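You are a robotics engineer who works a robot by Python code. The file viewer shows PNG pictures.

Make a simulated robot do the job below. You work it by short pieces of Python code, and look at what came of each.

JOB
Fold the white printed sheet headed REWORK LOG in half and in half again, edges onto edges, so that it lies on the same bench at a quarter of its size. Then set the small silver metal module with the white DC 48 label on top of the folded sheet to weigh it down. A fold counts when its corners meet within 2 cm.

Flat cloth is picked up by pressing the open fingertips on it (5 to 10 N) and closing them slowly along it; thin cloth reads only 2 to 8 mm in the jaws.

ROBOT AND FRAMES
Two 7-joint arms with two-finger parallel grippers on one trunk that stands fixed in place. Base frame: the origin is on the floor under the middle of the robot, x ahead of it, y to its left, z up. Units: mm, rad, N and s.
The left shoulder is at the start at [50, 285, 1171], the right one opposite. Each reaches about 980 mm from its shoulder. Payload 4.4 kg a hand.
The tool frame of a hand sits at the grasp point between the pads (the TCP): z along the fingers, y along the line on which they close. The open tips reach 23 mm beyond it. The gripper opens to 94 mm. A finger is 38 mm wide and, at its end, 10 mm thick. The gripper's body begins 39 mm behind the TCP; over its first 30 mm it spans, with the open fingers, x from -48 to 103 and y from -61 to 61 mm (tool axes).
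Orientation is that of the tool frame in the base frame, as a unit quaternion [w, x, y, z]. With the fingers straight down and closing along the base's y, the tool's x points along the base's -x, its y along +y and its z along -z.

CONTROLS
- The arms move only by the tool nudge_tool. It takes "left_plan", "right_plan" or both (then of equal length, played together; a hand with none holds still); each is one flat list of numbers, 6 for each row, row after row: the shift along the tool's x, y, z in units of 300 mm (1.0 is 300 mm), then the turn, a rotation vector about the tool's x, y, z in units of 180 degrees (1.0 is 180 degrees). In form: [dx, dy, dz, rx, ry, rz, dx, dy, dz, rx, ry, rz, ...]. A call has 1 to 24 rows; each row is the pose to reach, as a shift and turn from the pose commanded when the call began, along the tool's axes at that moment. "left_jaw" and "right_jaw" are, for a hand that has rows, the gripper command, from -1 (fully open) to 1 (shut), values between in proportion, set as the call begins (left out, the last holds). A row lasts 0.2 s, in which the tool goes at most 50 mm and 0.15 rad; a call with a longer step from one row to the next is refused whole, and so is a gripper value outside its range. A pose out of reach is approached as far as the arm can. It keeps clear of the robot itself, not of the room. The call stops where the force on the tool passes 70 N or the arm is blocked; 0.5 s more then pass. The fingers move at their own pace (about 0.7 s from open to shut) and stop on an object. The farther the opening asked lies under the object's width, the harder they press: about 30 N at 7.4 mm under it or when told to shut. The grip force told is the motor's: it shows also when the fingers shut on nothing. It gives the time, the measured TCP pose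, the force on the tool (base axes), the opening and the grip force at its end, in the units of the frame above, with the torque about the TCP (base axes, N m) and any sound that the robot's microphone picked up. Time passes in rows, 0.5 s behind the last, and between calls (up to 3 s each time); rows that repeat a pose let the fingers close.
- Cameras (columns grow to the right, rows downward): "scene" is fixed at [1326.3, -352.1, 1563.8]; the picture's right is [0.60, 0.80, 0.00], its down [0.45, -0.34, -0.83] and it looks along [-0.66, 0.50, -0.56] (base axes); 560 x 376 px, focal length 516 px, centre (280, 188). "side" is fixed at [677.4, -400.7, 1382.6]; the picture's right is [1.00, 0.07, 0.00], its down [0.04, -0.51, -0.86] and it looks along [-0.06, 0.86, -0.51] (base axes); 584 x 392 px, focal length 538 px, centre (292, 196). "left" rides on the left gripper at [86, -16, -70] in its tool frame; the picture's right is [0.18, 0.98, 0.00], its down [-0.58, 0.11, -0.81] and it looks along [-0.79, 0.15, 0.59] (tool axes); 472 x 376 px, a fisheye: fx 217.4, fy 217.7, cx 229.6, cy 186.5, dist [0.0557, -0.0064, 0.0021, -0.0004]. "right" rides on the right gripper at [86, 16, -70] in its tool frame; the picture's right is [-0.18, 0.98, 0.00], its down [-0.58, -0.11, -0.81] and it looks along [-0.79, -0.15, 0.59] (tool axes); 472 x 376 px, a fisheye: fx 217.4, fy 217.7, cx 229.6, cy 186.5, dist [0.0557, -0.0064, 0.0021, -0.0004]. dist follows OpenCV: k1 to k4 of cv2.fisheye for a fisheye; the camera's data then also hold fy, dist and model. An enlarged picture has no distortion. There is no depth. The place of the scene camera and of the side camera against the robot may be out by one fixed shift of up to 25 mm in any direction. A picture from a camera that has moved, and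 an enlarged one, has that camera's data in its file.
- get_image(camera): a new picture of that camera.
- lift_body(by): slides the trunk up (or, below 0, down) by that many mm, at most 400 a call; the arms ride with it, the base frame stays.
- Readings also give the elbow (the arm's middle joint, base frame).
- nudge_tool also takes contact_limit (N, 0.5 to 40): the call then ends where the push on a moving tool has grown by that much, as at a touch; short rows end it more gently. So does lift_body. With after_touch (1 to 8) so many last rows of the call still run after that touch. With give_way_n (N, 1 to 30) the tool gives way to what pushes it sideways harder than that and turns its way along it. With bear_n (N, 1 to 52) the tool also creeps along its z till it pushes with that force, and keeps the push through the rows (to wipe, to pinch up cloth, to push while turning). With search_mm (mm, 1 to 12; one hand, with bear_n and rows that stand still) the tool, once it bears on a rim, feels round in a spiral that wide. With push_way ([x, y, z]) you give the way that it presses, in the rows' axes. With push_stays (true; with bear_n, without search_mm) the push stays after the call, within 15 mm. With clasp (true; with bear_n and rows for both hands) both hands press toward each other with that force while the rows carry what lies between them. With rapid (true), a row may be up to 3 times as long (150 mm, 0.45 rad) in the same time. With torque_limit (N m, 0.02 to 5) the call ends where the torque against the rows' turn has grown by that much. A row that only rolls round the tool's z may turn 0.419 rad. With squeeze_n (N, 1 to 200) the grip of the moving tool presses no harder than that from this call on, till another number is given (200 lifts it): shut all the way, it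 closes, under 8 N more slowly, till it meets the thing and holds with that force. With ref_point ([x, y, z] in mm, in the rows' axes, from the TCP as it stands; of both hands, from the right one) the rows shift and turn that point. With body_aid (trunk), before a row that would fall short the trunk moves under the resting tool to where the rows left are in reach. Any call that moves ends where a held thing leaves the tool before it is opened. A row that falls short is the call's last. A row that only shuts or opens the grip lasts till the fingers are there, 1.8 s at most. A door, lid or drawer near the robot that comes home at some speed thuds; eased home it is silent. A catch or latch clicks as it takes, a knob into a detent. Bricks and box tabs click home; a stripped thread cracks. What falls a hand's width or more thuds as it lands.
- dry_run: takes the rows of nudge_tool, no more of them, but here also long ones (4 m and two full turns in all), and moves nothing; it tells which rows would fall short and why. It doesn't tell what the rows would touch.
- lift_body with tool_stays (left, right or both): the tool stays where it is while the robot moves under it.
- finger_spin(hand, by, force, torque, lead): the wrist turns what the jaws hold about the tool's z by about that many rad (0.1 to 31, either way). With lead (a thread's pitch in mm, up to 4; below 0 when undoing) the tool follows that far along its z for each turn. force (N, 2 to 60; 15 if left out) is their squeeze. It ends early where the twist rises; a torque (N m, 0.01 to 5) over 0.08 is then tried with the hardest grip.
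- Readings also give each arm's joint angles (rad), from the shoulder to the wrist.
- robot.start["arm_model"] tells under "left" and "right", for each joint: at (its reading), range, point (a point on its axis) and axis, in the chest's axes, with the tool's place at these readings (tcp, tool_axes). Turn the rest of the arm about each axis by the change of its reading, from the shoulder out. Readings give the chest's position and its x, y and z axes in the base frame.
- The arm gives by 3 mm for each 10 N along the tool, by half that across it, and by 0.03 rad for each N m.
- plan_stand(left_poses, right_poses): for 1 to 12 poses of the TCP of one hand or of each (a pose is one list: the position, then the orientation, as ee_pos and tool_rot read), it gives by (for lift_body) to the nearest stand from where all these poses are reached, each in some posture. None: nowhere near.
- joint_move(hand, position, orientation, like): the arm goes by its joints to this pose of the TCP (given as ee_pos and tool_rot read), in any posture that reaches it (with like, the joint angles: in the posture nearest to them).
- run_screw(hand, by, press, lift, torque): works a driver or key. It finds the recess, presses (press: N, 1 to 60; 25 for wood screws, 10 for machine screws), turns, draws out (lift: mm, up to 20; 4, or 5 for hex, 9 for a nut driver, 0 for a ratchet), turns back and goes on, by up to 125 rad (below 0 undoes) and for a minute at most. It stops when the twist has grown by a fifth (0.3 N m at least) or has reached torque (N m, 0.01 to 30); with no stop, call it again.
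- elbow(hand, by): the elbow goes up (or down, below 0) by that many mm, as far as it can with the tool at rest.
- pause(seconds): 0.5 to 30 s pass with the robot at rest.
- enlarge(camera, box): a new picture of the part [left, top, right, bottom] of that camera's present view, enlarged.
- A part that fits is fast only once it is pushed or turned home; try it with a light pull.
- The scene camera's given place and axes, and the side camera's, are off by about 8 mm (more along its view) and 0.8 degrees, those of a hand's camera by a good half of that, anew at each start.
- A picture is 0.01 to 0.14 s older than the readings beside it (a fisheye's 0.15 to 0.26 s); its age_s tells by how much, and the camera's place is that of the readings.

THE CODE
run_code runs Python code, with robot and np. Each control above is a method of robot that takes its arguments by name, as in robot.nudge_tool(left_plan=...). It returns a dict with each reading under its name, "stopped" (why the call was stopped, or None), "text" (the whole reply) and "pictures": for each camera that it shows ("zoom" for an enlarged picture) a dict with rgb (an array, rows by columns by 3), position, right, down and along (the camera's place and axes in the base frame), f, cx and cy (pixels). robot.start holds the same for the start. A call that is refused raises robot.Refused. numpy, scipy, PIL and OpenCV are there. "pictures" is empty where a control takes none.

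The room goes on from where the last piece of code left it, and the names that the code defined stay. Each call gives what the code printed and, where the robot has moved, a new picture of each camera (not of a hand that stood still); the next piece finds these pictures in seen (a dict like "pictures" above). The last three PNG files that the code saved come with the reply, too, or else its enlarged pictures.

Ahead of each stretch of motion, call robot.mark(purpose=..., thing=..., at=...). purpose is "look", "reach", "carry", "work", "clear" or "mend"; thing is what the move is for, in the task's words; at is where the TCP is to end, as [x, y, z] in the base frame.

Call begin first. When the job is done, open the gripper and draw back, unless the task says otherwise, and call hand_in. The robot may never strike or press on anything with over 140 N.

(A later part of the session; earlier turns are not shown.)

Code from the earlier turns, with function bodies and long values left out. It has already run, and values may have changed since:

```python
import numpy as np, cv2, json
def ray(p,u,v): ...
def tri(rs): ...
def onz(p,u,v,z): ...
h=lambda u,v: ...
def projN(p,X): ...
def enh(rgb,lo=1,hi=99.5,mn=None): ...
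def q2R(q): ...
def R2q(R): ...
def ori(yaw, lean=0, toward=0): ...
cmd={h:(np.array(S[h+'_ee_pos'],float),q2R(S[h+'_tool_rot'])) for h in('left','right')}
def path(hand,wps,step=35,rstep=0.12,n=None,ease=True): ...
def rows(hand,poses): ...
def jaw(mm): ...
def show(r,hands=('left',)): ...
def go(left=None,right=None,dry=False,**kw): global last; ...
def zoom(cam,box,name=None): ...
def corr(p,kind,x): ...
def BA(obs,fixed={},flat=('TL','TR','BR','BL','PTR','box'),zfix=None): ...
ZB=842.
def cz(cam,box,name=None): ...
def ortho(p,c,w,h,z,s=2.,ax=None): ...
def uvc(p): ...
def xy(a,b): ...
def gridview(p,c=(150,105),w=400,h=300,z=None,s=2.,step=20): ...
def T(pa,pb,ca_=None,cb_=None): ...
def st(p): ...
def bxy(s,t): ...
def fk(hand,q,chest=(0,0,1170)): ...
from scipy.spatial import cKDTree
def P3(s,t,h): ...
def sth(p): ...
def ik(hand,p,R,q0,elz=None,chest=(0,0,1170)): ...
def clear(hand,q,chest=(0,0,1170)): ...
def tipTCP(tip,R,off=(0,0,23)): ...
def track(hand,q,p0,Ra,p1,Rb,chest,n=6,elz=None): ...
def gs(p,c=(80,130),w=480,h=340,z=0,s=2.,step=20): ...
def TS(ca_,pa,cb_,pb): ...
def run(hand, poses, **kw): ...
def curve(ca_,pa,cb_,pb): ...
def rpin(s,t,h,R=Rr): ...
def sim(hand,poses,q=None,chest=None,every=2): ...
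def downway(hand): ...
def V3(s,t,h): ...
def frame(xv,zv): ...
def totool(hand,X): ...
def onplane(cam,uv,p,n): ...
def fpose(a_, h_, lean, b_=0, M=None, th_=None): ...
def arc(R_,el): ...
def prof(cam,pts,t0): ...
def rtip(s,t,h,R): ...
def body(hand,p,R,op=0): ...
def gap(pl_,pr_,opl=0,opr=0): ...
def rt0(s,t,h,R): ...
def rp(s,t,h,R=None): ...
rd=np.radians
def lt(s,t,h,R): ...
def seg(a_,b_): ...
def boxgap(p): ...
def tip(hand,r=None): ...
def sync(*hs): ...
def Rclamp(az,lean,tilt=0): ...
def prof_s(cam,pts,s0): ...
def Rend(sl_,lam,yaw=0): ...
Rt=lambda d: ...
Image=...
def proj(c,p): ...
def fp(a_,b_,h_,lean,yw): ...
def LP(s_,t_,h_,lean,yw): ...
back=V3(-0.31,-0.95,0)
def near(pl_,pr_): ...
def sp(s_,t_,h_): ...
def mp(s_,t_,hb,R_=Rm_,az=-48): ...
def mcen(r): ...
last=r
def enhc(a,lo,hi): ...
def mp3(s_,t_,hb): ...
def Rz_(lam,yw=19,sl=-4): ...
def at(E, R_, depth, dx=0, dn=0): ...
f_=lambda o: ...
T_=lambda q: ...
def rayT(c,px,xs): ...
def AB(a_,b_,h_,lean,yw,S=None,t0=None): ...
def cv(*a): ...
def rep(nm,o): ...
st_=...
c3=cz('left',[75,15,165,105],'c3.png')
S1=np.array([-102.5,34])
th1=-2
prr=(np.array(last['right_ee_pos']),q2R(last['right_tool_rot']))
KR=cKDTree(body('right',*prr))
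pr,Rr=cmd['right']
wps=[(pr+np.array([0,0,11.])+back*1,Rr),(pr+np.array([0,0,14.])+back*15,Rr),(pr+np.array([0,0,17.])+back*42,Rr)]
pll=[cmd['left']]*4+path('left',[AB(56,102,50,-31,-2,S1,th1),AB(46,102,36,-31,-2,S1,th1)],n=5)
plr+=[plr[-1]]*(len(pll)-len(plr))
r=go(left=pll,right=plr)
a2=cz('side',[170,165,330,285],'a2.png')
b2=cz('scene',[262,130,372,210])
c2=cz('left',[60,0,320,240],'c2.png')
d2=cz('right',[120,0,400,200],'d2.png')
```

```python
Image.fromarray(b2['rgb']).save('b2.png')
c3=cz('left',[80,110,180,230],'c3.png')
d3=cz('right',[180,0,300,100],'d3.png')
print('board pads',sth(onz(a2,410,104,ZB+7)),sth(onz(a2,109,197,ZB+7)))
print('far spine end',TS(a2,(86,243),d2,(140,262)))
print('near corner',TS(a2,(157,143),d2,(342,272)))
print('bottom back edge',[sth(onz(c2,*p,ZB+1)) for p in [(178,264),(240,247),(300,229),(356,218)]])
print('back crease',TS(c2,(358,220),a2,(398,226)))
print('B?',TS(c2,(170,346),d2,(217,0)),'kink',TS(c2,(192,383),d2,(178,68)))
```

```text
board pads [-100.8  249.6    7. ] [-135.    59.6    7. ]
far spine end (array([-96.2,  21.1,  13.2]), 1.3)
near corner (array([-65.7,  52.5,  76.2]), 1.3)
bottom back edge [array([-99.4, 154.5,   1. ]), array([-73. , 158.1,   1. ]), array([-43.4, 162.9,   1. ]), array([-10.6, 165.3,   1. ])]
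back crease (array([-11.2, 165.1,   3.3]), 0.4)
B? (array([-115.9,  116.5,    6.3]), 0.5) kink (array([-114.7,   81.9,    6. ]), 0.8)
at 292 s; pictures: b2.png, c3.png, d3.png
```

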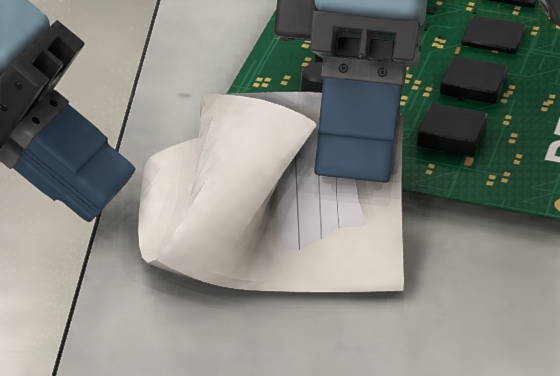

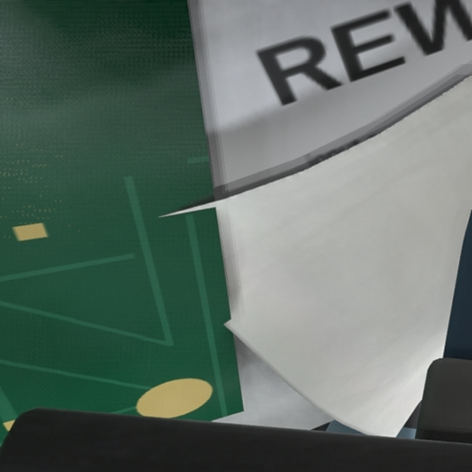

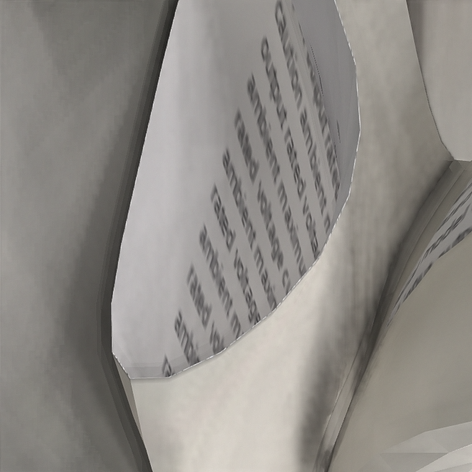

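```python
q0=np.array(last['right_joint angles']);ch=last['chest position']
def rq(s_,t_,h_,az,ln=60):
    R_=ori(az-90,ln,az);return (rp(s_,t_,h_,R_),R_)
for az,ln in [(27,60),(40,60),(52,60),(52,50),(64,55)]:
    pl=path('right',[rq(-100,12,30,(27+az)/2,(60+ln)/2),rq(-140,40,28,az,ln),rq(-142,58,5,az,ln),rq(-168,54,5,az,ln)],step=30)
    print(az,ln,end=' ');go(right=pl,dry=True)
    q=q0
    for p,R_ in pl: q,e=ik('right',p,R_,q,None,ch)
    print('   ',round(e,1),q.round(2).tolist(),clear('right',q,ch))
```

```text
27 60 right hand would fall short: row 4, 5, 6, 7 (row 4: joint 2, 5 at its end (1 is at the shoulder); short by 20.0 mm and 0.0 rad; no clear posture reaches the last pose from here; it does with the tool turned by [0.227, 0.122, 0.454] rad about the base axes; with body_aid the robot looks for a place from which the rows are in reach)
    54.0 [1.22, -0.4, -1.87, 1.38, -2.86, 1.24, 0.07] {'upper': 71, 'fore': 52, 'hand': 145, 'cam': 270}
40 60 right hand would fall short: row 5, 6, 7 (row 5: joint 2, 5 at its end (1 is at the shoulder); short by 18.0 mm and 0.017 rad; no clear posture reaches the last pose from here; it does with the tool turned by [-0.052, 0.209, 0.157] rad about the base axes; with body_aid the robot looks for a place from which the rows are in reach)
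    30.5 [1.25, -0.4, -1.9, 1.37, -2.86, 1.06, -0.02] {'upper': 73, 'fore': 50, 'hand': 147, 'cam': 272}
52 60 right hand would fall short: row 5, 6, 7 (row 5: joint 2, 5 at its end (1 is at the shoulder); short by 11.0 mm and 0.035 rad; the last pose is in reach with the trunk moved by -50.0 mm; with body_aid the robot looks for a place from which the rows are in reach)
    13.3 [1.29, -0.4, -1.95, 1.35, -2.86, 0.86, -0.07] {'upper': 79, 'fore': 48, 'hand': 134, 'cam': 267}
52 50 every row is in reach
    0.0 [1.18, -0.4, -1.81, 1.3, -2.71, 0.93, -0.36] {'upper': 69, 'fore': 43, 'hand': 152, 'cam': 279}
64 55 every row is in reach
    0.0 [1.37, -0.4, -2.0, 1.33, -2.72, 0.63, -0.19] {'upper': 91, 'fore': 47, 'hand': 119, 'cam': 254}
at 292 s; pictures: scene, side
```

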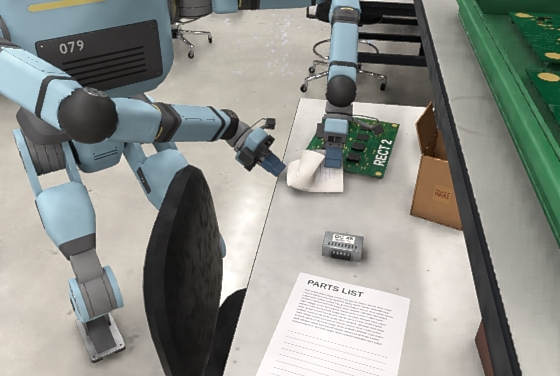

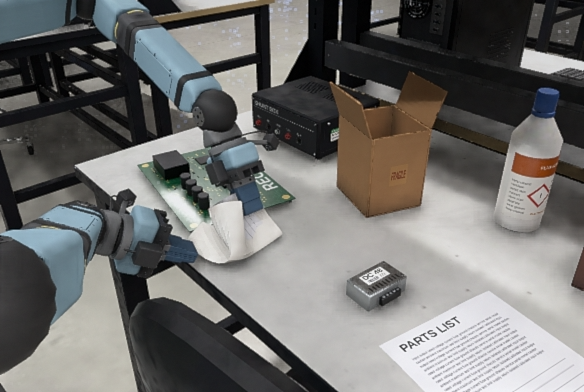

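```python
plr=path('right',[rq(-62,2,28,32,59),rq(-118,6,34,48,55),rq(-140,42,28,58,52),rq(-144,63,11,58,52)],step=22,rstep=0.1)
pll=path('left',[AB(68,102,61,-29,-1,S1,th1),AB(90,101,71,-14,1,S1,th1),AB(112,100,73,4,2,S1,th1)],n=len(plr))
print(len(plr),[gap(a,b) for a,b in zip(pll,plr)])
go(left=pll,right=plr+[],dry=True)
robot.mark(purpose='mend',thing='hold the circuit board that the paper corner caught on',at=[float(x) for x in plr[-1][0]])
r=go(left=pll,right=plr)
print(tip('left'),tip('right'))
a2=cz('side',[130,145,310,280],'a2.png')
c2=cz('left',[40,0,300,240],'c2.png')
d2=cz('right',[100,0,440,260],'d2.png')
```

```text
9 [93, 95, 100, 97, 95, 89, 80, 84, 89]
every row is in reach
t 294.5 stopped None
left pos [605.5, 315.4, 938.8] z [  -5.    5. -100.] y [ 73. -68.  -7.] F [-0.5, 0.8, 1.7] T [-0.08, 0.07, -0.03] open 1.9 grip 29.9 elbow [350.6, 572.2, 1240.4] q [1.759, 0.803, -2.061, 1.696, 1.672, -1.278, -1.48]
right pos [439.1, 373.3, 876.4] z [ 42.  67. -61.] y [32. 52. 79.] F [-0.8, 0.3, 0.5] T [-0.01, -0.03, -0.02] open 0.0 grip 0.1 elbow [422.7, -110.7, 1111.2] q [1.377, -0.389, -1.96, 1.319, -2.628, 0.721, -0.237]
chest [-1.3, 0.5, 1193.2]
[ 14.  129.2  73.9] [-147.    70.3   20.3]
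at 295 s; pictures: scene, right, left, side, a2.png, c2.png, d2.png
```

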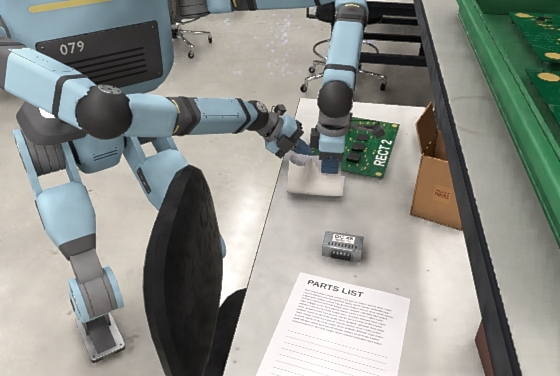

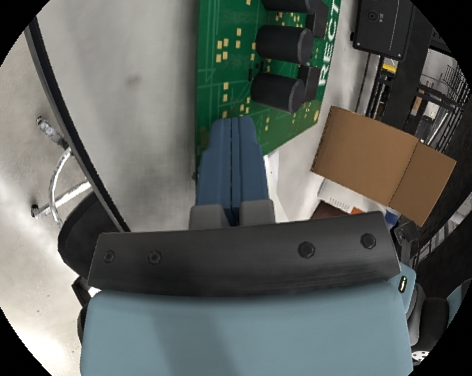

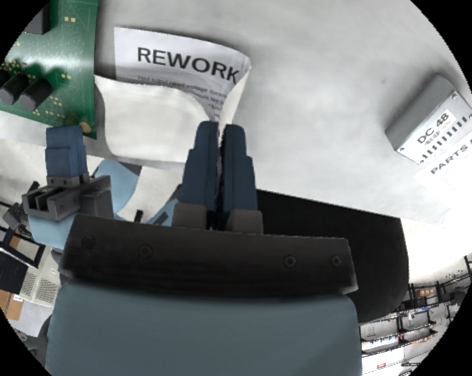

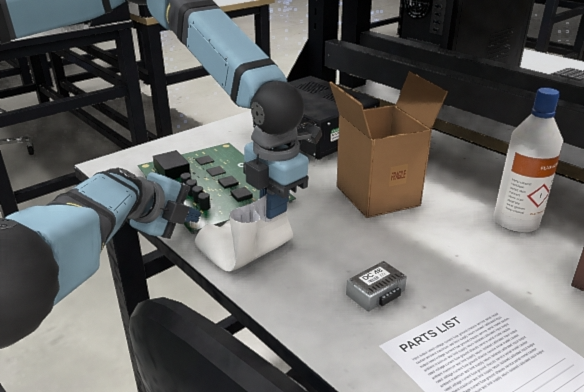

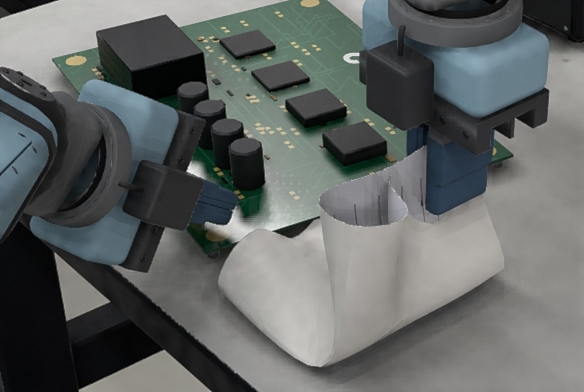

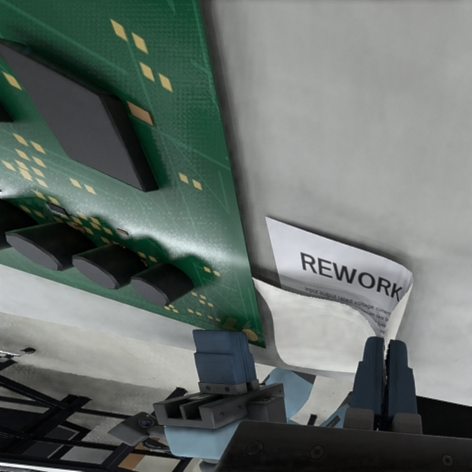

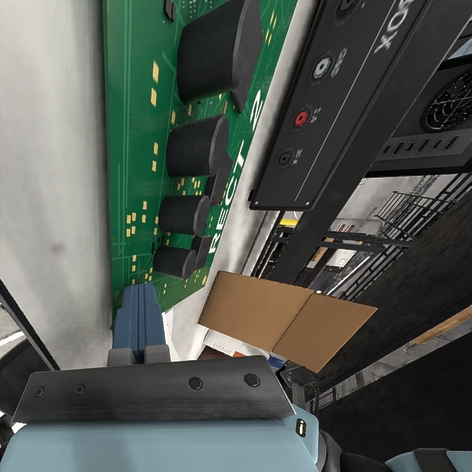

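```python
c3=cz('left',[70,55,130,115],'c3.png')
r=go(right=[cmd['right']]*3,bear_n=13,push_way=downway('right'),push_stays=True)
print(tip('right'))
pr,Rr=cmd['right']
plr=path('right',[(pr+V3(-25,-4,0),Rr)],n=6)
robot.mark(purpose='mend',thing='slide the circuit board back to its place',at=[float(x) for x in plr[-1][0]])
r=go(right=plr,bear_n=13,push_way=downway('right'),push_stays=True)
print(tip('left'),tip('right'),r['left_force'])
a2=cz('side',[125,135,305,280],'a2.png')
c2=cz('left',[40,0,300,240],'c2.png')
```

```text
t 295.6 stopped None
right pos [439.4, 371.9, 869.1] z [ 42.  67. -61.] y [32. 51. 80.] F [2.4, 0.1, 12.2] T [0.12, -0.1, -0.04] open 0.0 grip 0.1 elbow [422.7, -108.9, 1106.3] q [1.361, -0.389, -1.963, 1.312, -2.655, 0.717, -0.229]
chest [-0.7, -1.0, 1192.3]
[-145.8   69.7   13.2]
t 297.3 stopped None
right pos [419.3, 385.3, 870.6] z [ 43.  67. -61.] y [32. 52. 79.] F [1.9, -2.6, 12.6] T [0.05, -0.1, -0.08] open 0.0 grip 0.0 elbow [415.4, -94.1, 1100.6] q [1.346, -0.426, -1.96, 1.304, -2.665, 0.756, -0.216]
chest [-0.6, -1.4, 1192.1]
[ 12.3 130.4  73.9] [-169.3   64.9   14.6] [0.2, -0.2, 0.6]
at 297 s; pictures: scene, right, side, c3.png, a2.png, c2.png
```

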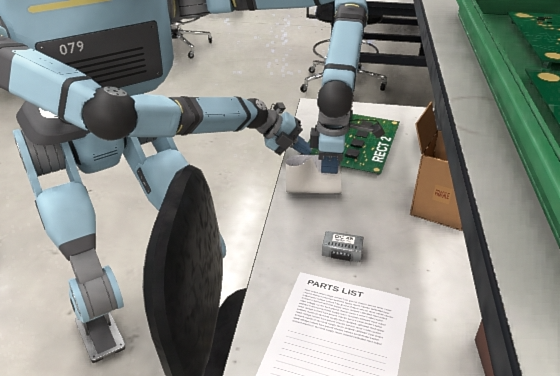

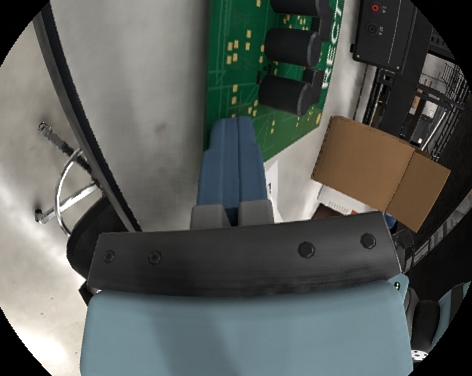

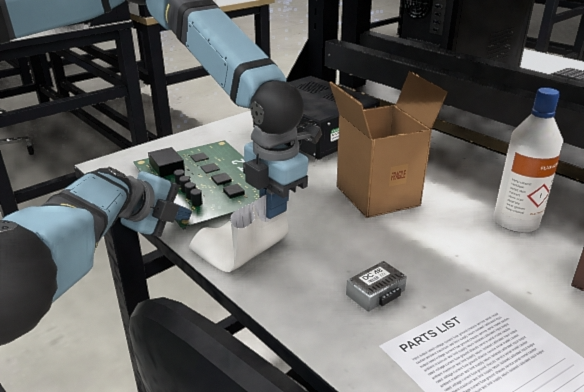

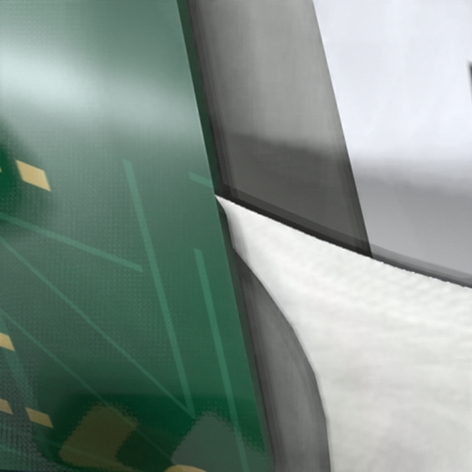

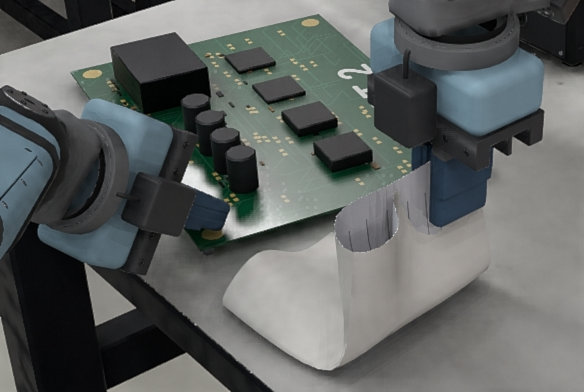

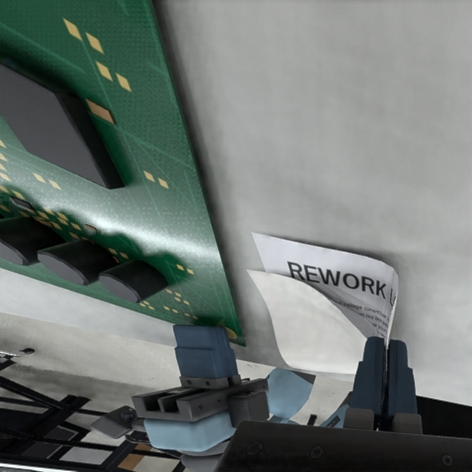

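```python
print('board now',sth(onz(a2,310,22,ZB+7)),sth(onz(a2,92,74,ZB+7)),sth(onz(a2,211,236,ZB+7)),'start',st_)
b2=cz('scene',[262,130,402,215],'b2.png')
print('A',sth(onz(c2,251,232,ZB+1)),'bottom back',[sth(onz(c2,*p,ZB+1)) for p in [(300,241),(350,250),(380,258)]])
print('B',[sth(onz(c2,246,269,ZB+h_)) for h_ in (5,15,25)])
print('far spine end',TS(a2,(222,300),c2,(288,367)),sth(onz(a2,222,303,ZB+10)))
print('vertex',sth(onz(a2,330,371,ZB+3)))
a3=cz('side',[180,190,300,280],'a3.png')
```

```text
board now [-390.9  296.2    7. ] [-427.1  105.9    7. ] [-154.2   52.6    7. ] start {'nf': array([-159.8,   54.9,    7. ]), 'nb': array([-125.6,  245.9,    7. ]), 'fb': array([-396.2,  291.3,    7. ]), 'ff': array([-429.4,   99. ,    7. ])}
A [-99.6 153.4   1. ] bottom back [array([-64.8, 156.9,   1. ]), array([-28.2, 160.6,   1. ]), array([ -5.3, 161.2,   1. ])]
B [array([-110.7,  127.6,    5. ]), array([-103.5,  133.1,   15. ]), array([-96.3, 138.5,  25. ])]
far spine end (array([-95.3,  20.9,   6.5]), 5.5) [-79.6  15.6  10. ]
vertex [13.1 32.   3. ]
at 297 s; pictures: b2.png, a3.png
```

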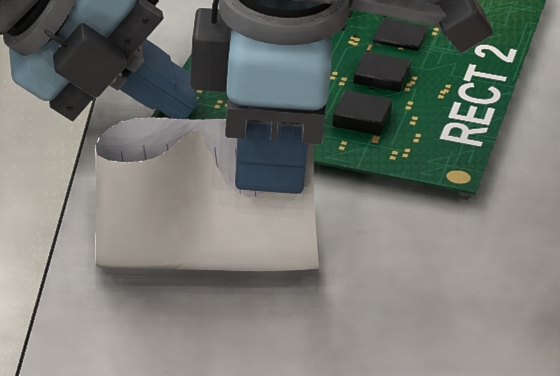

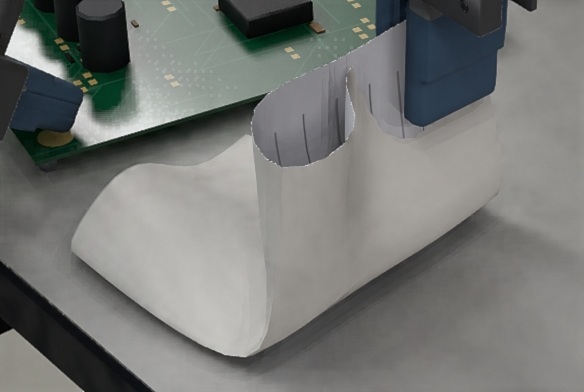

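```python
sync('right')
pr,Rr=cmd['right']
plr=path('right',[(pr+np.array([0,0,22.]),Rr),rq(-140,34,46,52,54),rq(-80,24,58,36,58),rq(-40,42,46,27,60),rq(-37,44,20,27,60),rq(-37,44,3,27,60)],step=22,rstep=0.1)
pll=path('left',[LP(14,126,74,4,-5)],n=6);pll+=[pll[-1]]*(len(plr)-6)
print(len(plr),[gap(a,b) for a,b in zip(pll,plr)])
go(left=pll,right=plr,dry=True)
robot.mark(purpose='mend',thing='pin the spine of the REWORK LOG sheet again',at=[float(x) for x in plr[-1][0]])
r=go(left=pll,right=plr)
print(tip('left'),tip('right'))
a2=cz('side',[170,165,330,285],'a2.png')
c2=cz('left',[40,0,300,240],'c2.png')
d2=cz('right',[90,0,440,260],'d2.png')
```

```text
11 [109, 104, 100, 101, 100, 91, 80, 66, 63, 72, 78]
every row is in reach
t 299.9 stopped None
left pos [604.4, 311.9, 939.7] z [  -4.    5. -100.] y [ 64. -76.  -7.] F [-0.8, -0.9, 0.1] T [0.0, -0.02, 0.01] open 1.9 grip 30.1 elbow [353.7, 575.7, 1243.8] q [1.766, 0.799, -2.07, 1.707, 1.665, -1.267, -1.588]
right pos [496.3, 286.9, 862.0] z [ 76.  40. -51.] y [45. 23. 86.] F [0.2, 0.6, 2.2] T [0.0, -0.05, 0.02] open 0.0 grip 0.0 elbow [436.7, -138.0, 1105.2] q [1.361, -0.312, -2.018, 1.407, -2.859, 1.154, 0.243]
chest [-0.1, 0.0, 1194.4]
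[ 15.8 126.2  74.8] [-35.5  50.8   8.3]
at 300 s; pictures: scene, right, left, side, a2.png, c2.png, d2.png
```

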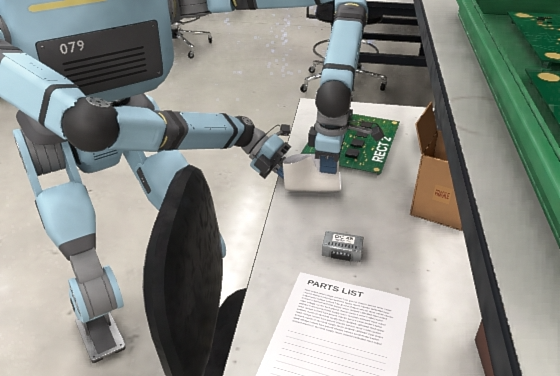

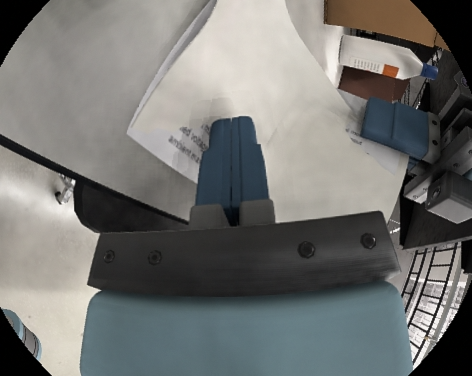

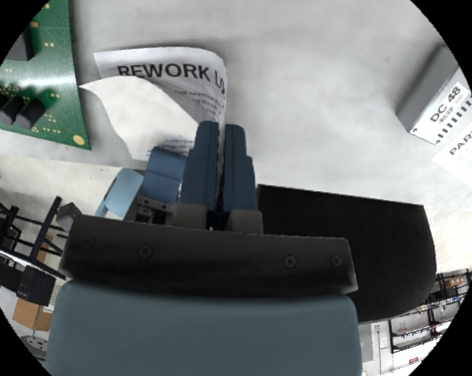

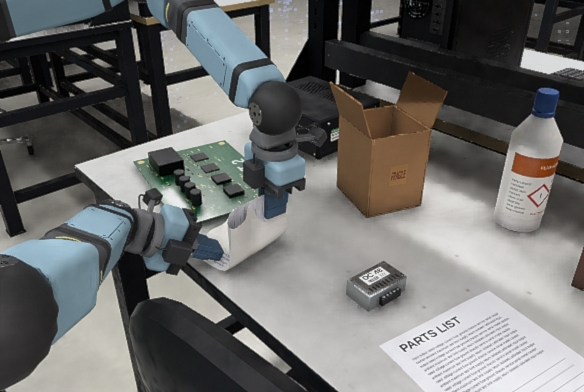

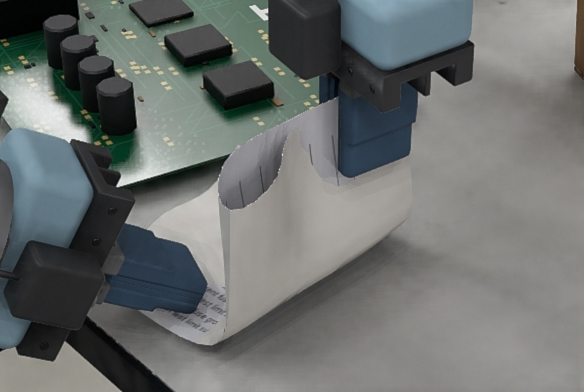

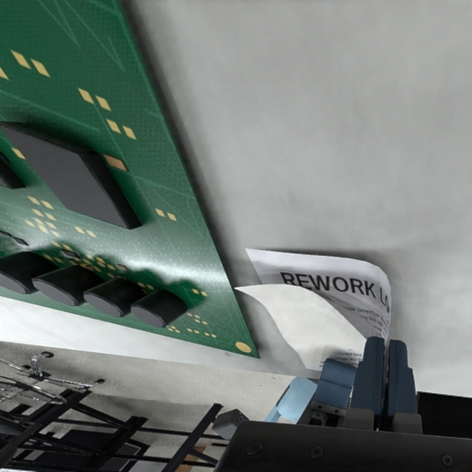

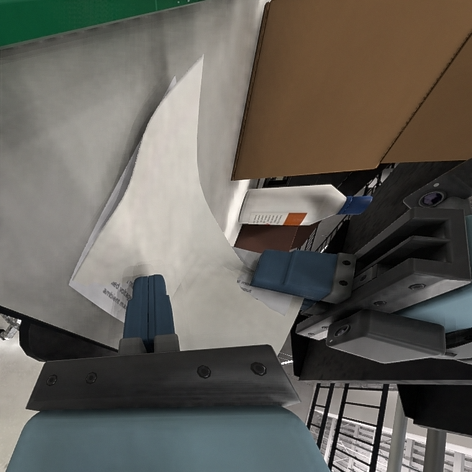

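```python
b2=cz('scene',[272,130,362,205],'b2.png')
pL=np.array(last['left_ee_pos']);RL=q2R(last['left_tool_rot'])
print('A',TS(c2,(245,248),d2,(176,76)));print('B',TS(c2,(234,287),d2,(203,53)));print('spine end',TS(c2,(304,371),d2,(68,284)))
print('bottom back',[sth(onz(c2,*p,ZB+1)) for p in [(300,253),(350,258),(375,264)]]);print('vertex',sth(onz(a2,212,345,ZB+3)))
a3=cz('side',[220,185,290,245],'a3.png')
d3=cz('right',[310,70,430,230],'d3.png')
```

```text
A (array([-107.4,  152. ,   -4. ]), 0.3)
B (array([-114.8,  131.2,   18.5]), 0.3)
spine end (array([-98.7,  18.7,   0.7]), 2.1)
bottom back [array([-61.5, 156. ,   1. ]), array([-22.8, 157.6,   1. ]), array([ -3.4, 156.1,   1. ])]
vertex [ 6.  30.1  3. ]
at 300 s; pictures: b2.png, a3.png, d3.png
```

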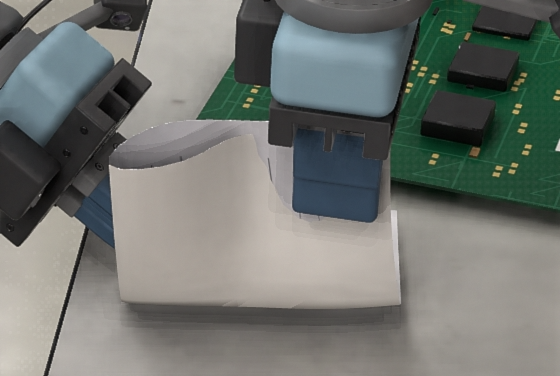

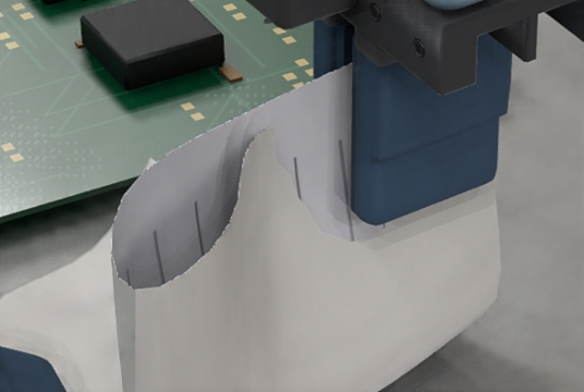

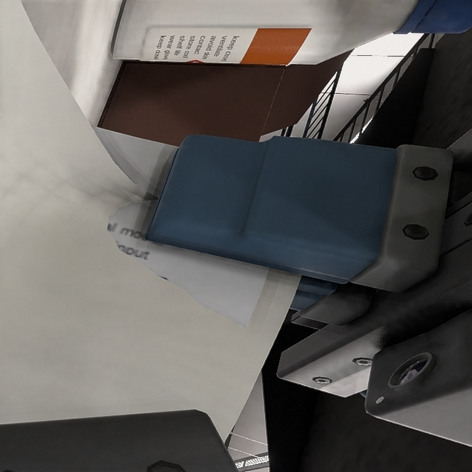

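```python
sync('right')
pr,Rr=cmd['right']
r=go(right=[(pr+V3(0,-3,0)+np.array([0,0,3.]),Rr),(pr+V3(0,-6,0)+np.array([0,0,2.]),Rr)])
r=go(right=[cmd['right']]*3,bear_n=22,push_way=downway('right'),push_stays=True)
print(tip('right'))
p0,R_=cmd['left']
R2=ori(-135+1,6,135+1)
tg=(p0+R_.apply([-26,7,-7]),R2)
pll=[(p0,R_)]*2+path('left',[tg],n=4)
prr=(np.array(last['right_ee_pos']),q2R(last['right_tool_rot']))
print([gap(a,prr,60,0) for a in pll])
robot.mark(purpose='mend',thing='grip both layers of the REWORK LOG sheet at mid-edge',at=[float(x) for x in tg[0]])
r=go(left=pll,left_jaw=jaw(52))
print(tip('left'),tip('right'))
a2=cz('side',[170,155,330,285],'a2.png')
b2=cz('scene',[262,125,372,205],'b2.png')
c2=cz('left',[60,0,340,250],'c2.png')
d2=cz('right',[90,0,450,260])
```

```text
t 300.5 stopped None
right pos [492.0, 284.2, 863.2] z [ 76.  40. -51.] y [45. 23. 86.] F [-0.4, 0.7, -0.4] T [0.0, 0.0, 0.01] open 0.0 grip 0.1 elbow [436.7, -145.1, 1103.8] q [1.365, -0.302, -2.016, 1.429, -2.857, 1.166, 0.244]
chest [-0.0, 0.2, 1194.3]
t 301.2 stopped None
right pos [491.9, 283.3, 860.6] z [ 77.  40. -50.] y [44. 23. 87.] F [0.8, 0.0, 23.6] T [0.11, -0.35, -0.01] open 0.0 grip 0.1 elbow [433.0, -143.3, 1102.8] q [1.356, -0.305, -2.025, 1.421, -2.88, 1.168, 0.257]
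chest [-2.7, -1.7, 1196.1]
[-36.   45.3   7.1]
[84, 84, 81, 73, 64, 60]
t 304.1 stopped None
left pos [587.7, 290.3, 946.9] z [ -7.   8. -99.] y [ 71. -69. -10.] F [1.2, 0.4, -0.4] T [-0.01, 0.02, 0.01] open 52.1 grip 0.0 elbow [358.9, 562.2, 1247.0] q [1.773, 0.768, -2.065, 1.742, 1.676, -1.307, -1.424]
chest [-2.8, -1.7, 1196.0]
[18.4 99.  82. ] [-36.1  45.3   7.2]
at 304 s; pictures: scene, right, left, side, a2.png, b2.png, c2.png
```

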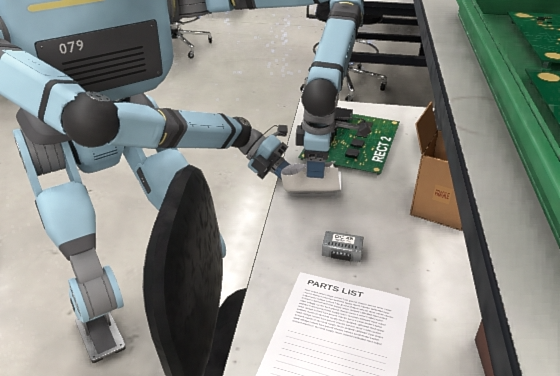

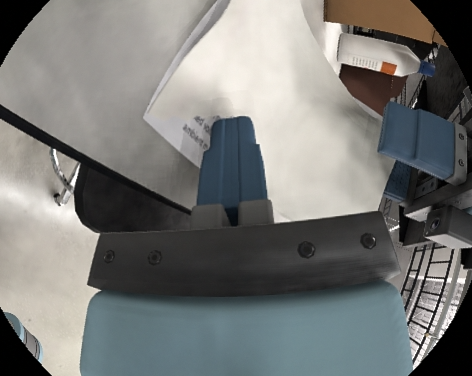

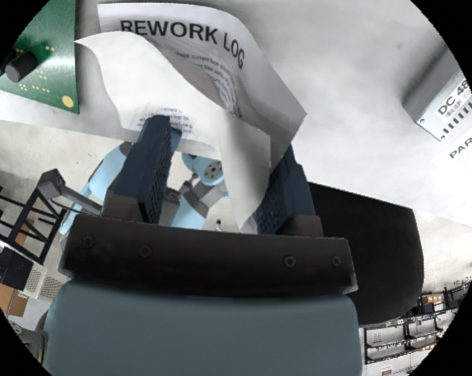

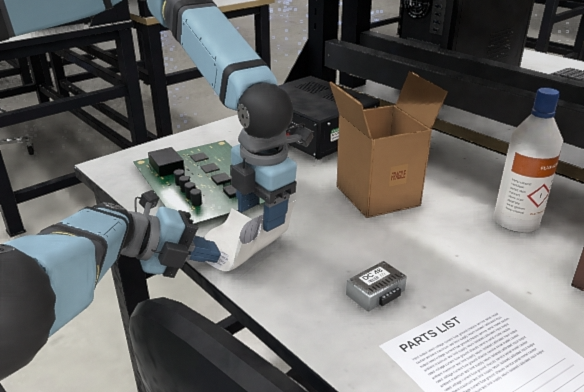

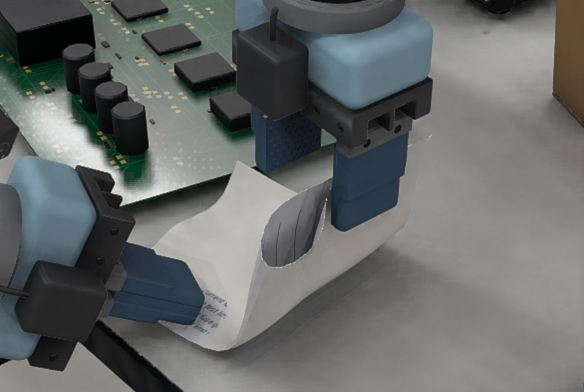

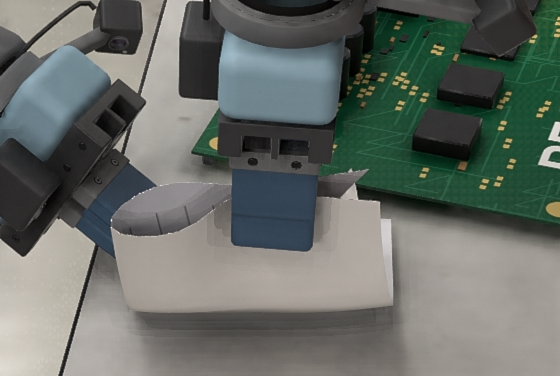

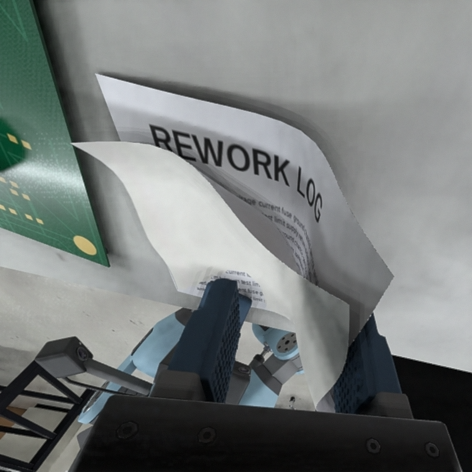

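```python
pL=np.array(last['left_ee_pos']);RL=q2R(last['left_tool_rot'])
for nm,(A_,pa,B_,pb) in dict(C=(c2,(349,304),b2,(368,169)),D=(c2,(393,275),b2,(380,202)),near=(a2,(262,248),b2,(112,218)),B=(c2,(72,144),a2,(237,160))).items():
    q,e=TS(A_,pa,B_,pb);print(nm,q,e,T_(q))
Image.fromarray(d2['rgb']).save('d2.png')
c3=cz('left',[60,0,330,200],'c3.png')
d3=cz('right',[270,0,420,150],'d3.png')
```

```text
C [ 33.  141.8 115. ] 0.1 [ 42.7  11.7 -11.3]
D [ 44.9 148.9 104.9] 0.0 [49.5 24.7 -2.4]
near [62.4 25.1 97.2] 2.9 [-74.5  41.1   3.1]
B [-113.1  129.6   24.3] 0.7 [  32.3 -124.2   94.3]
at 304 s; pictures: d2.png, c3.png, d3.png
```

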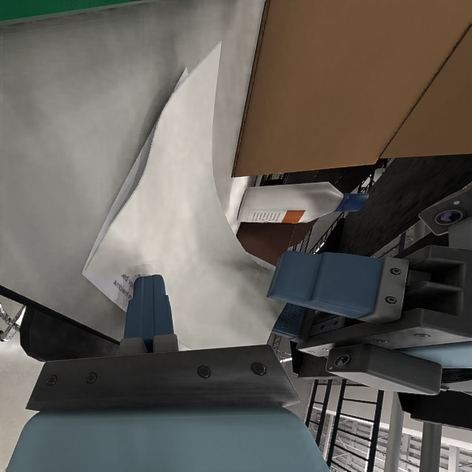

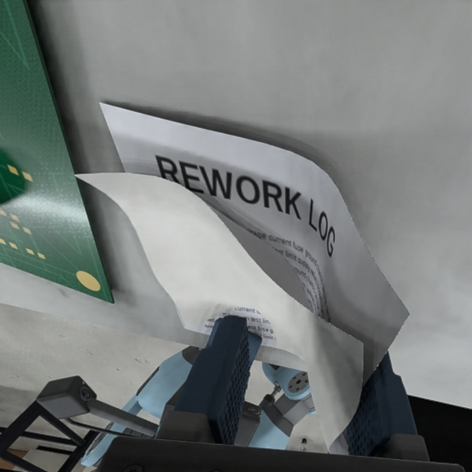

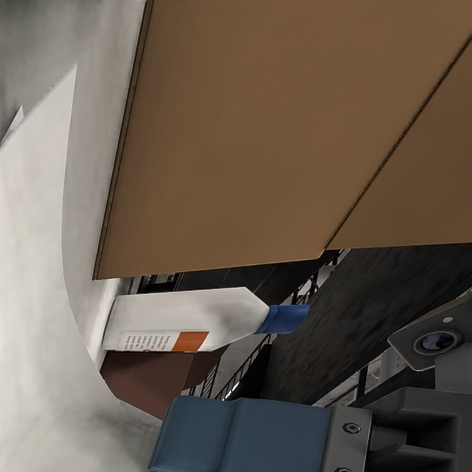

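```python
p0,R_=cmd['left']
r=go(left=[(p0,R_)]*5,left_jaw=1.0,squeeze_n=25)
S1=np.array([-99.,19]);th1=4
pL=np.array(last['left_ee_pos']);RL=q2R(last['left_tool_rot'])
a2=cz('side',[170,155,330,285],'a2.png')
b2=cz('scene',[262,125,372,205],'b2.png')
c2=cz('left',[60,0,340,250],'c2.png')
print(tip('left'),r['left_force'])
```

```text
t 306.8 stopped None
left pos [588.2, 290.5, 945.5] z [  -7.    7. -100.] y [ 72. -69. -10.] F [0.1, 0.3, -0.6] T [-0.02, -0.01, -0.03] open 1.8 grip 28.5 elbow [360.5, 567.4, 1244.7] q [1.77, 0.773, -2.061, 1.742, 1.679, -1.304, -1.422]
chest [-2.7, -1.6, 1196.0]
[18.7 99.4 80.6] [0.1, 0.3, -0.6]
at 307 s; pictures: scene, left, side, a2.png, b2.png, c2.png
```

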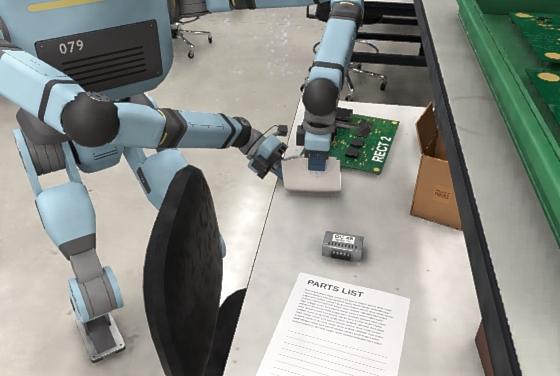

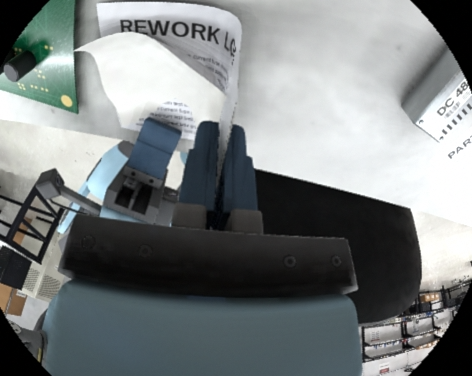

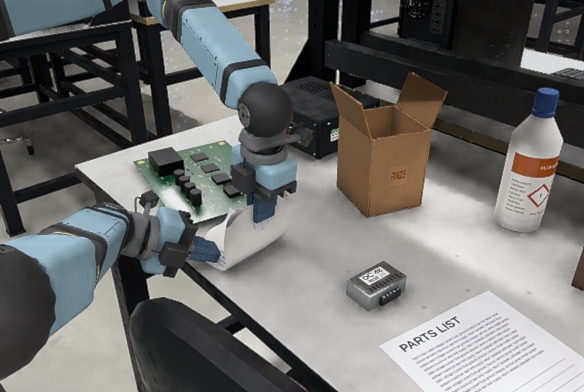

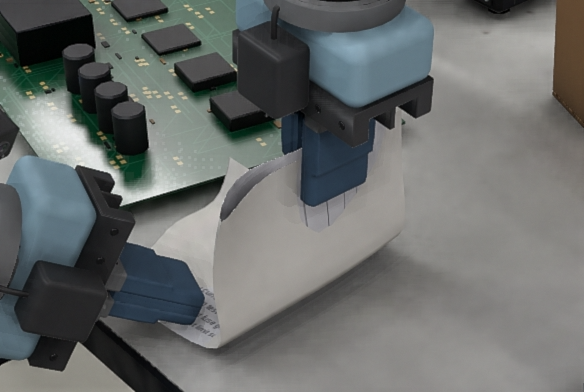

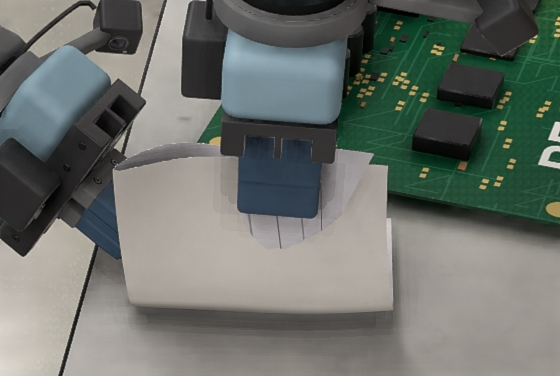

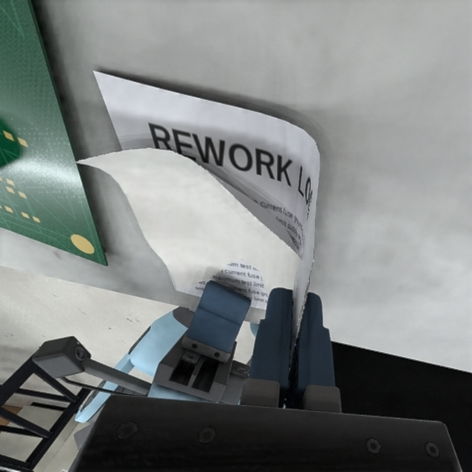

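```python
for nm,(A_,pa,B_,pb) in dict(C=(a2,(398,108),b2,(373,152)),D=(a2,(402,122),b2,(387,166)),near=(a2,(220,217),b2,(114,166)),vertex=(a2,(216,348),b2,(129,303)),bc=(a2,(403,232),b2,(392,309))).items():
    q,e=TS(A_,pa,B_,pb);print(nm,q,e,T_(q))
print('A',sth(onz(c2,93,70,ZB+1)),'B',TS(c2,(76,161),a2,(230,157)))
W=[(104,75,78,-11,2),(85,78,74,-22,3),(67,79,66,-30,4),(52,78,54,-31,4),(44,77,45,-31,4)]
pll=path('left',[AB(*w,S1,th1) for w in W],step=15,rstep=0.085)
prr=(np.array(last['right_ee_pos']),q2R(last['right_tool_rot']));KR=cKDTree(body('right',*prr))
print(len(pll),[gap(a,prr) for a in pll])
print([(sth(p+R_.apply([-76,5,-2])).round().tolist(),round(KR.query(p+R_.apply([-76,5,-2]))[0])) for p,R_ in pll])
```

```text
C [ 23.5 143.  117.4] 1.3 [ 43.4   2.2 -14.2]
D [ 18.1 149.8 105.3] 2.8 [50.3 -1.9 -1.7]
near [ 33.5  20.8 105.2] 0.5 [-78.9  10.4  -2.7]
vertex [11.1 25.7  9.2] 0.3 [-73.5  -2.3  95.1]
bc [  8.2 158.7  20.1] 0.8 [59.6 -3.1 84. ]
A [-104.3  155.4    1. ] B (array([-111.3,  123.7,   29.5]), 1.0)
11 [68, 66, 60, 55, 52, 49, 42, 39, 37, 34, 32]
[([25.0, 24.0, 105.0], 45), ([18.0, 24.0, 105.0], 40), ([11.0, 25.0, 104.0], 33), ([4.0, 25.0, 104.0], 27), ([-5.0, 26.0, 102.0], 20), ([-15.0, 26.0, 100.0], 15), ([-25.0, 27.0, 97.0], 11), ([-37.0, 26.0, 92.0], 7), ([-49.0, 25.0, 84.0], 6), ([-59.0, 23.0, 74.0], 6), ([-64.0, 22.0, 69.0], 7)]
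at 307 s; pictures: none, as the robot has not moved
```

```python
W=[(104,77,78,-11,2),(85,81,74,-22,3),(67,83,66,-30,4),(52,83,54,-31,4),(44,82,45,-31,4)]
pll=path('left',[AB(*w,S1,th1) for w in W],step=15,rstep=0.085)
robot.mark(purpose='work',thing='second fold of the REWORK LOG sheet, again',at=[float(x) for x in AB(30,79,20,-31,4,S1,th1)[0]])
r=go(left=pll)
print(tip('left'),tip('right'),r['right_force'])
a2=cz('side',[170,165,330,285],'a2.png')
b2=cz('scene',[262,125,372,205])
c2=cz('left',[60,0,340,250],'c2.png')
d2=cz('right',[90,0,420,250],'d2.png')
```

```text
t 309.4 stopped None
left pos [526.7, 357.7, 909.0] z [ 40. -36. -85.] y [ 64. -55.  53.] F [3.1, -6.8, 4.0] T [-0.59, -0.13, -0.03] open 3.3 grip 29.8 elbow [201.5, 673.9, 1197.8] q [1.648, 1.246, -2.061, 2.053, 1.302, -0.634, -1.395]
chest [-3.0, -1.9, 1195.8]
[-57.8 104.2  47.5] [-37.6  46.2   7.5] [1.6, 6.4, 23.7]
at 309 s; pictures: scene, left, side, a2.png, c2.png, d2.png
```

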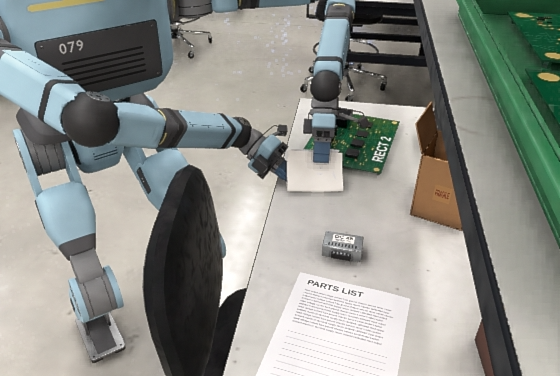

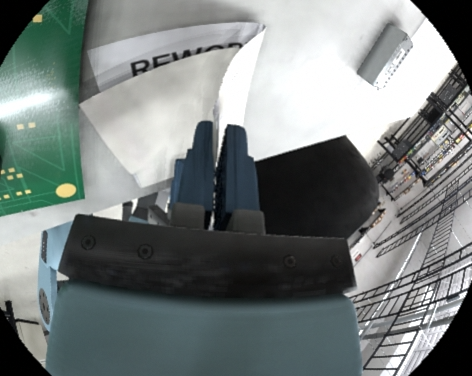

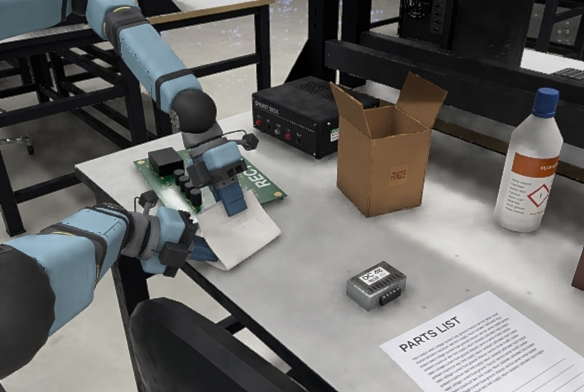

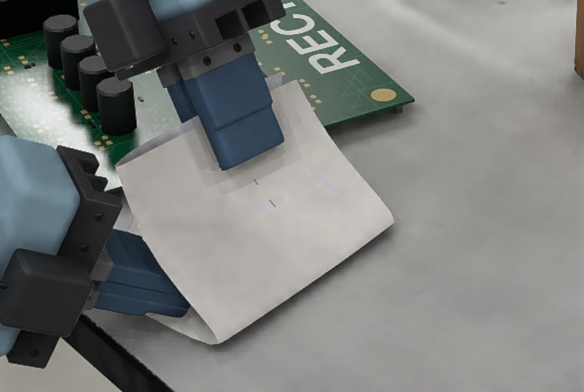

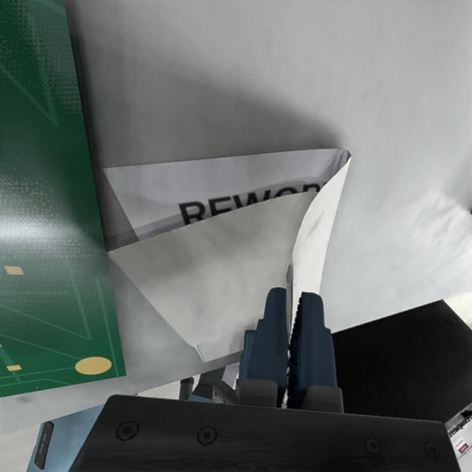

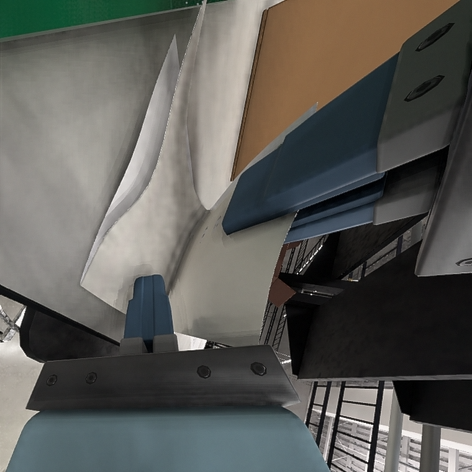

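```python
d3=cz('right',[190,0,300,90],'d3.png')
c3=cz('left',[60,20,160,130],'c3.png')
Image.fromarray(b2['rgb']).save('b2.png')
pL=np.array(last['left_ee_pos']);RL=q2R(last['left_tool_rot'])
print('A',TS(c2,(103,168),d2,(175,35)),sth(onz(c2,103,168,ZB+1)));print('B',TS(c2,(107,251),d2,(206,0)));print('spine end',TS(c2,(203,361),d2,(80,285)))
print('board edge',[sth(onz(c2,*p,ZB+7)) for p in [(70,10),(100,220),(125,375)]])
print('bc',TS(c2,(350,155),a2,(394,223)),'vertex',sth(onz(a2,216,344,ZB+3)))
```

```text
A (array([-119.3,  146.1,   -2.9]), 0.3) [-119.6  147.4    1. ]
B (array([-126. ,  127.8,   17.9]), 1.1)
spine end (array([-94.7,  17.5,  -3.3]), 0.4)
board edge [array([-116.,  180.,    7.]), array([-125.9,  133.3,    7. ]), array([-144.2,   40.6,    7. ])]
bc (array([-14.1, 163.9,   4.2]), 0.2) vertex [ 6.6 32.1  3. ]
at 309 s; pictures: d3.png, c3.png, b2.png
```

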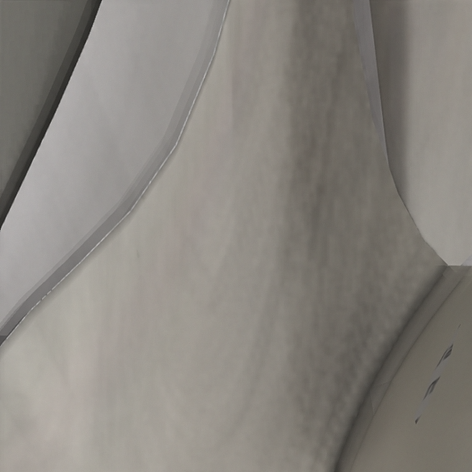

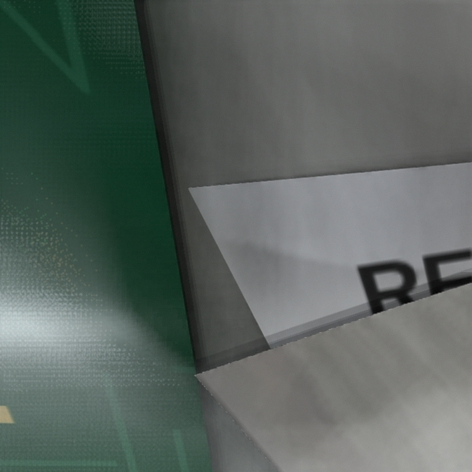

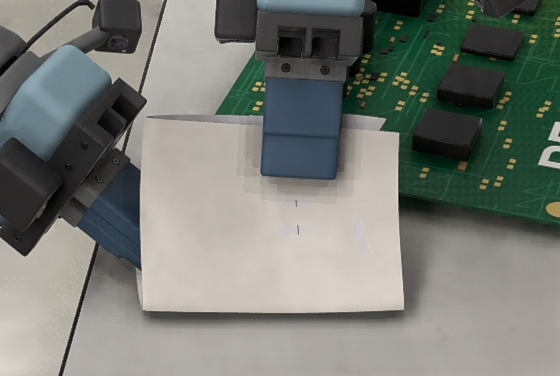

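```python
from PIL import Image
a=robot.get_image(camera='side')['pictures']['side']
b=robot.get_image(camera='scene')['pictures']['scene']
c=robot.get_image(camera='left')['pictures']['left']
d=robot.get_image(camera='right')['pictures']['right']
W=Image.new('RGB',(1144,768))
W.paste(Image.fromarray(a['rgb']),(0,0));W.paste(Image.fromarray(b['rgb']),(584,0));W.paste(Image.fromarray(c['rgb']),(0,392));W.paste(Image.fromarray(d['rgb']),(584,392))
W.save('all.png')
```

```text
at 309 s; pictures: all.png
```

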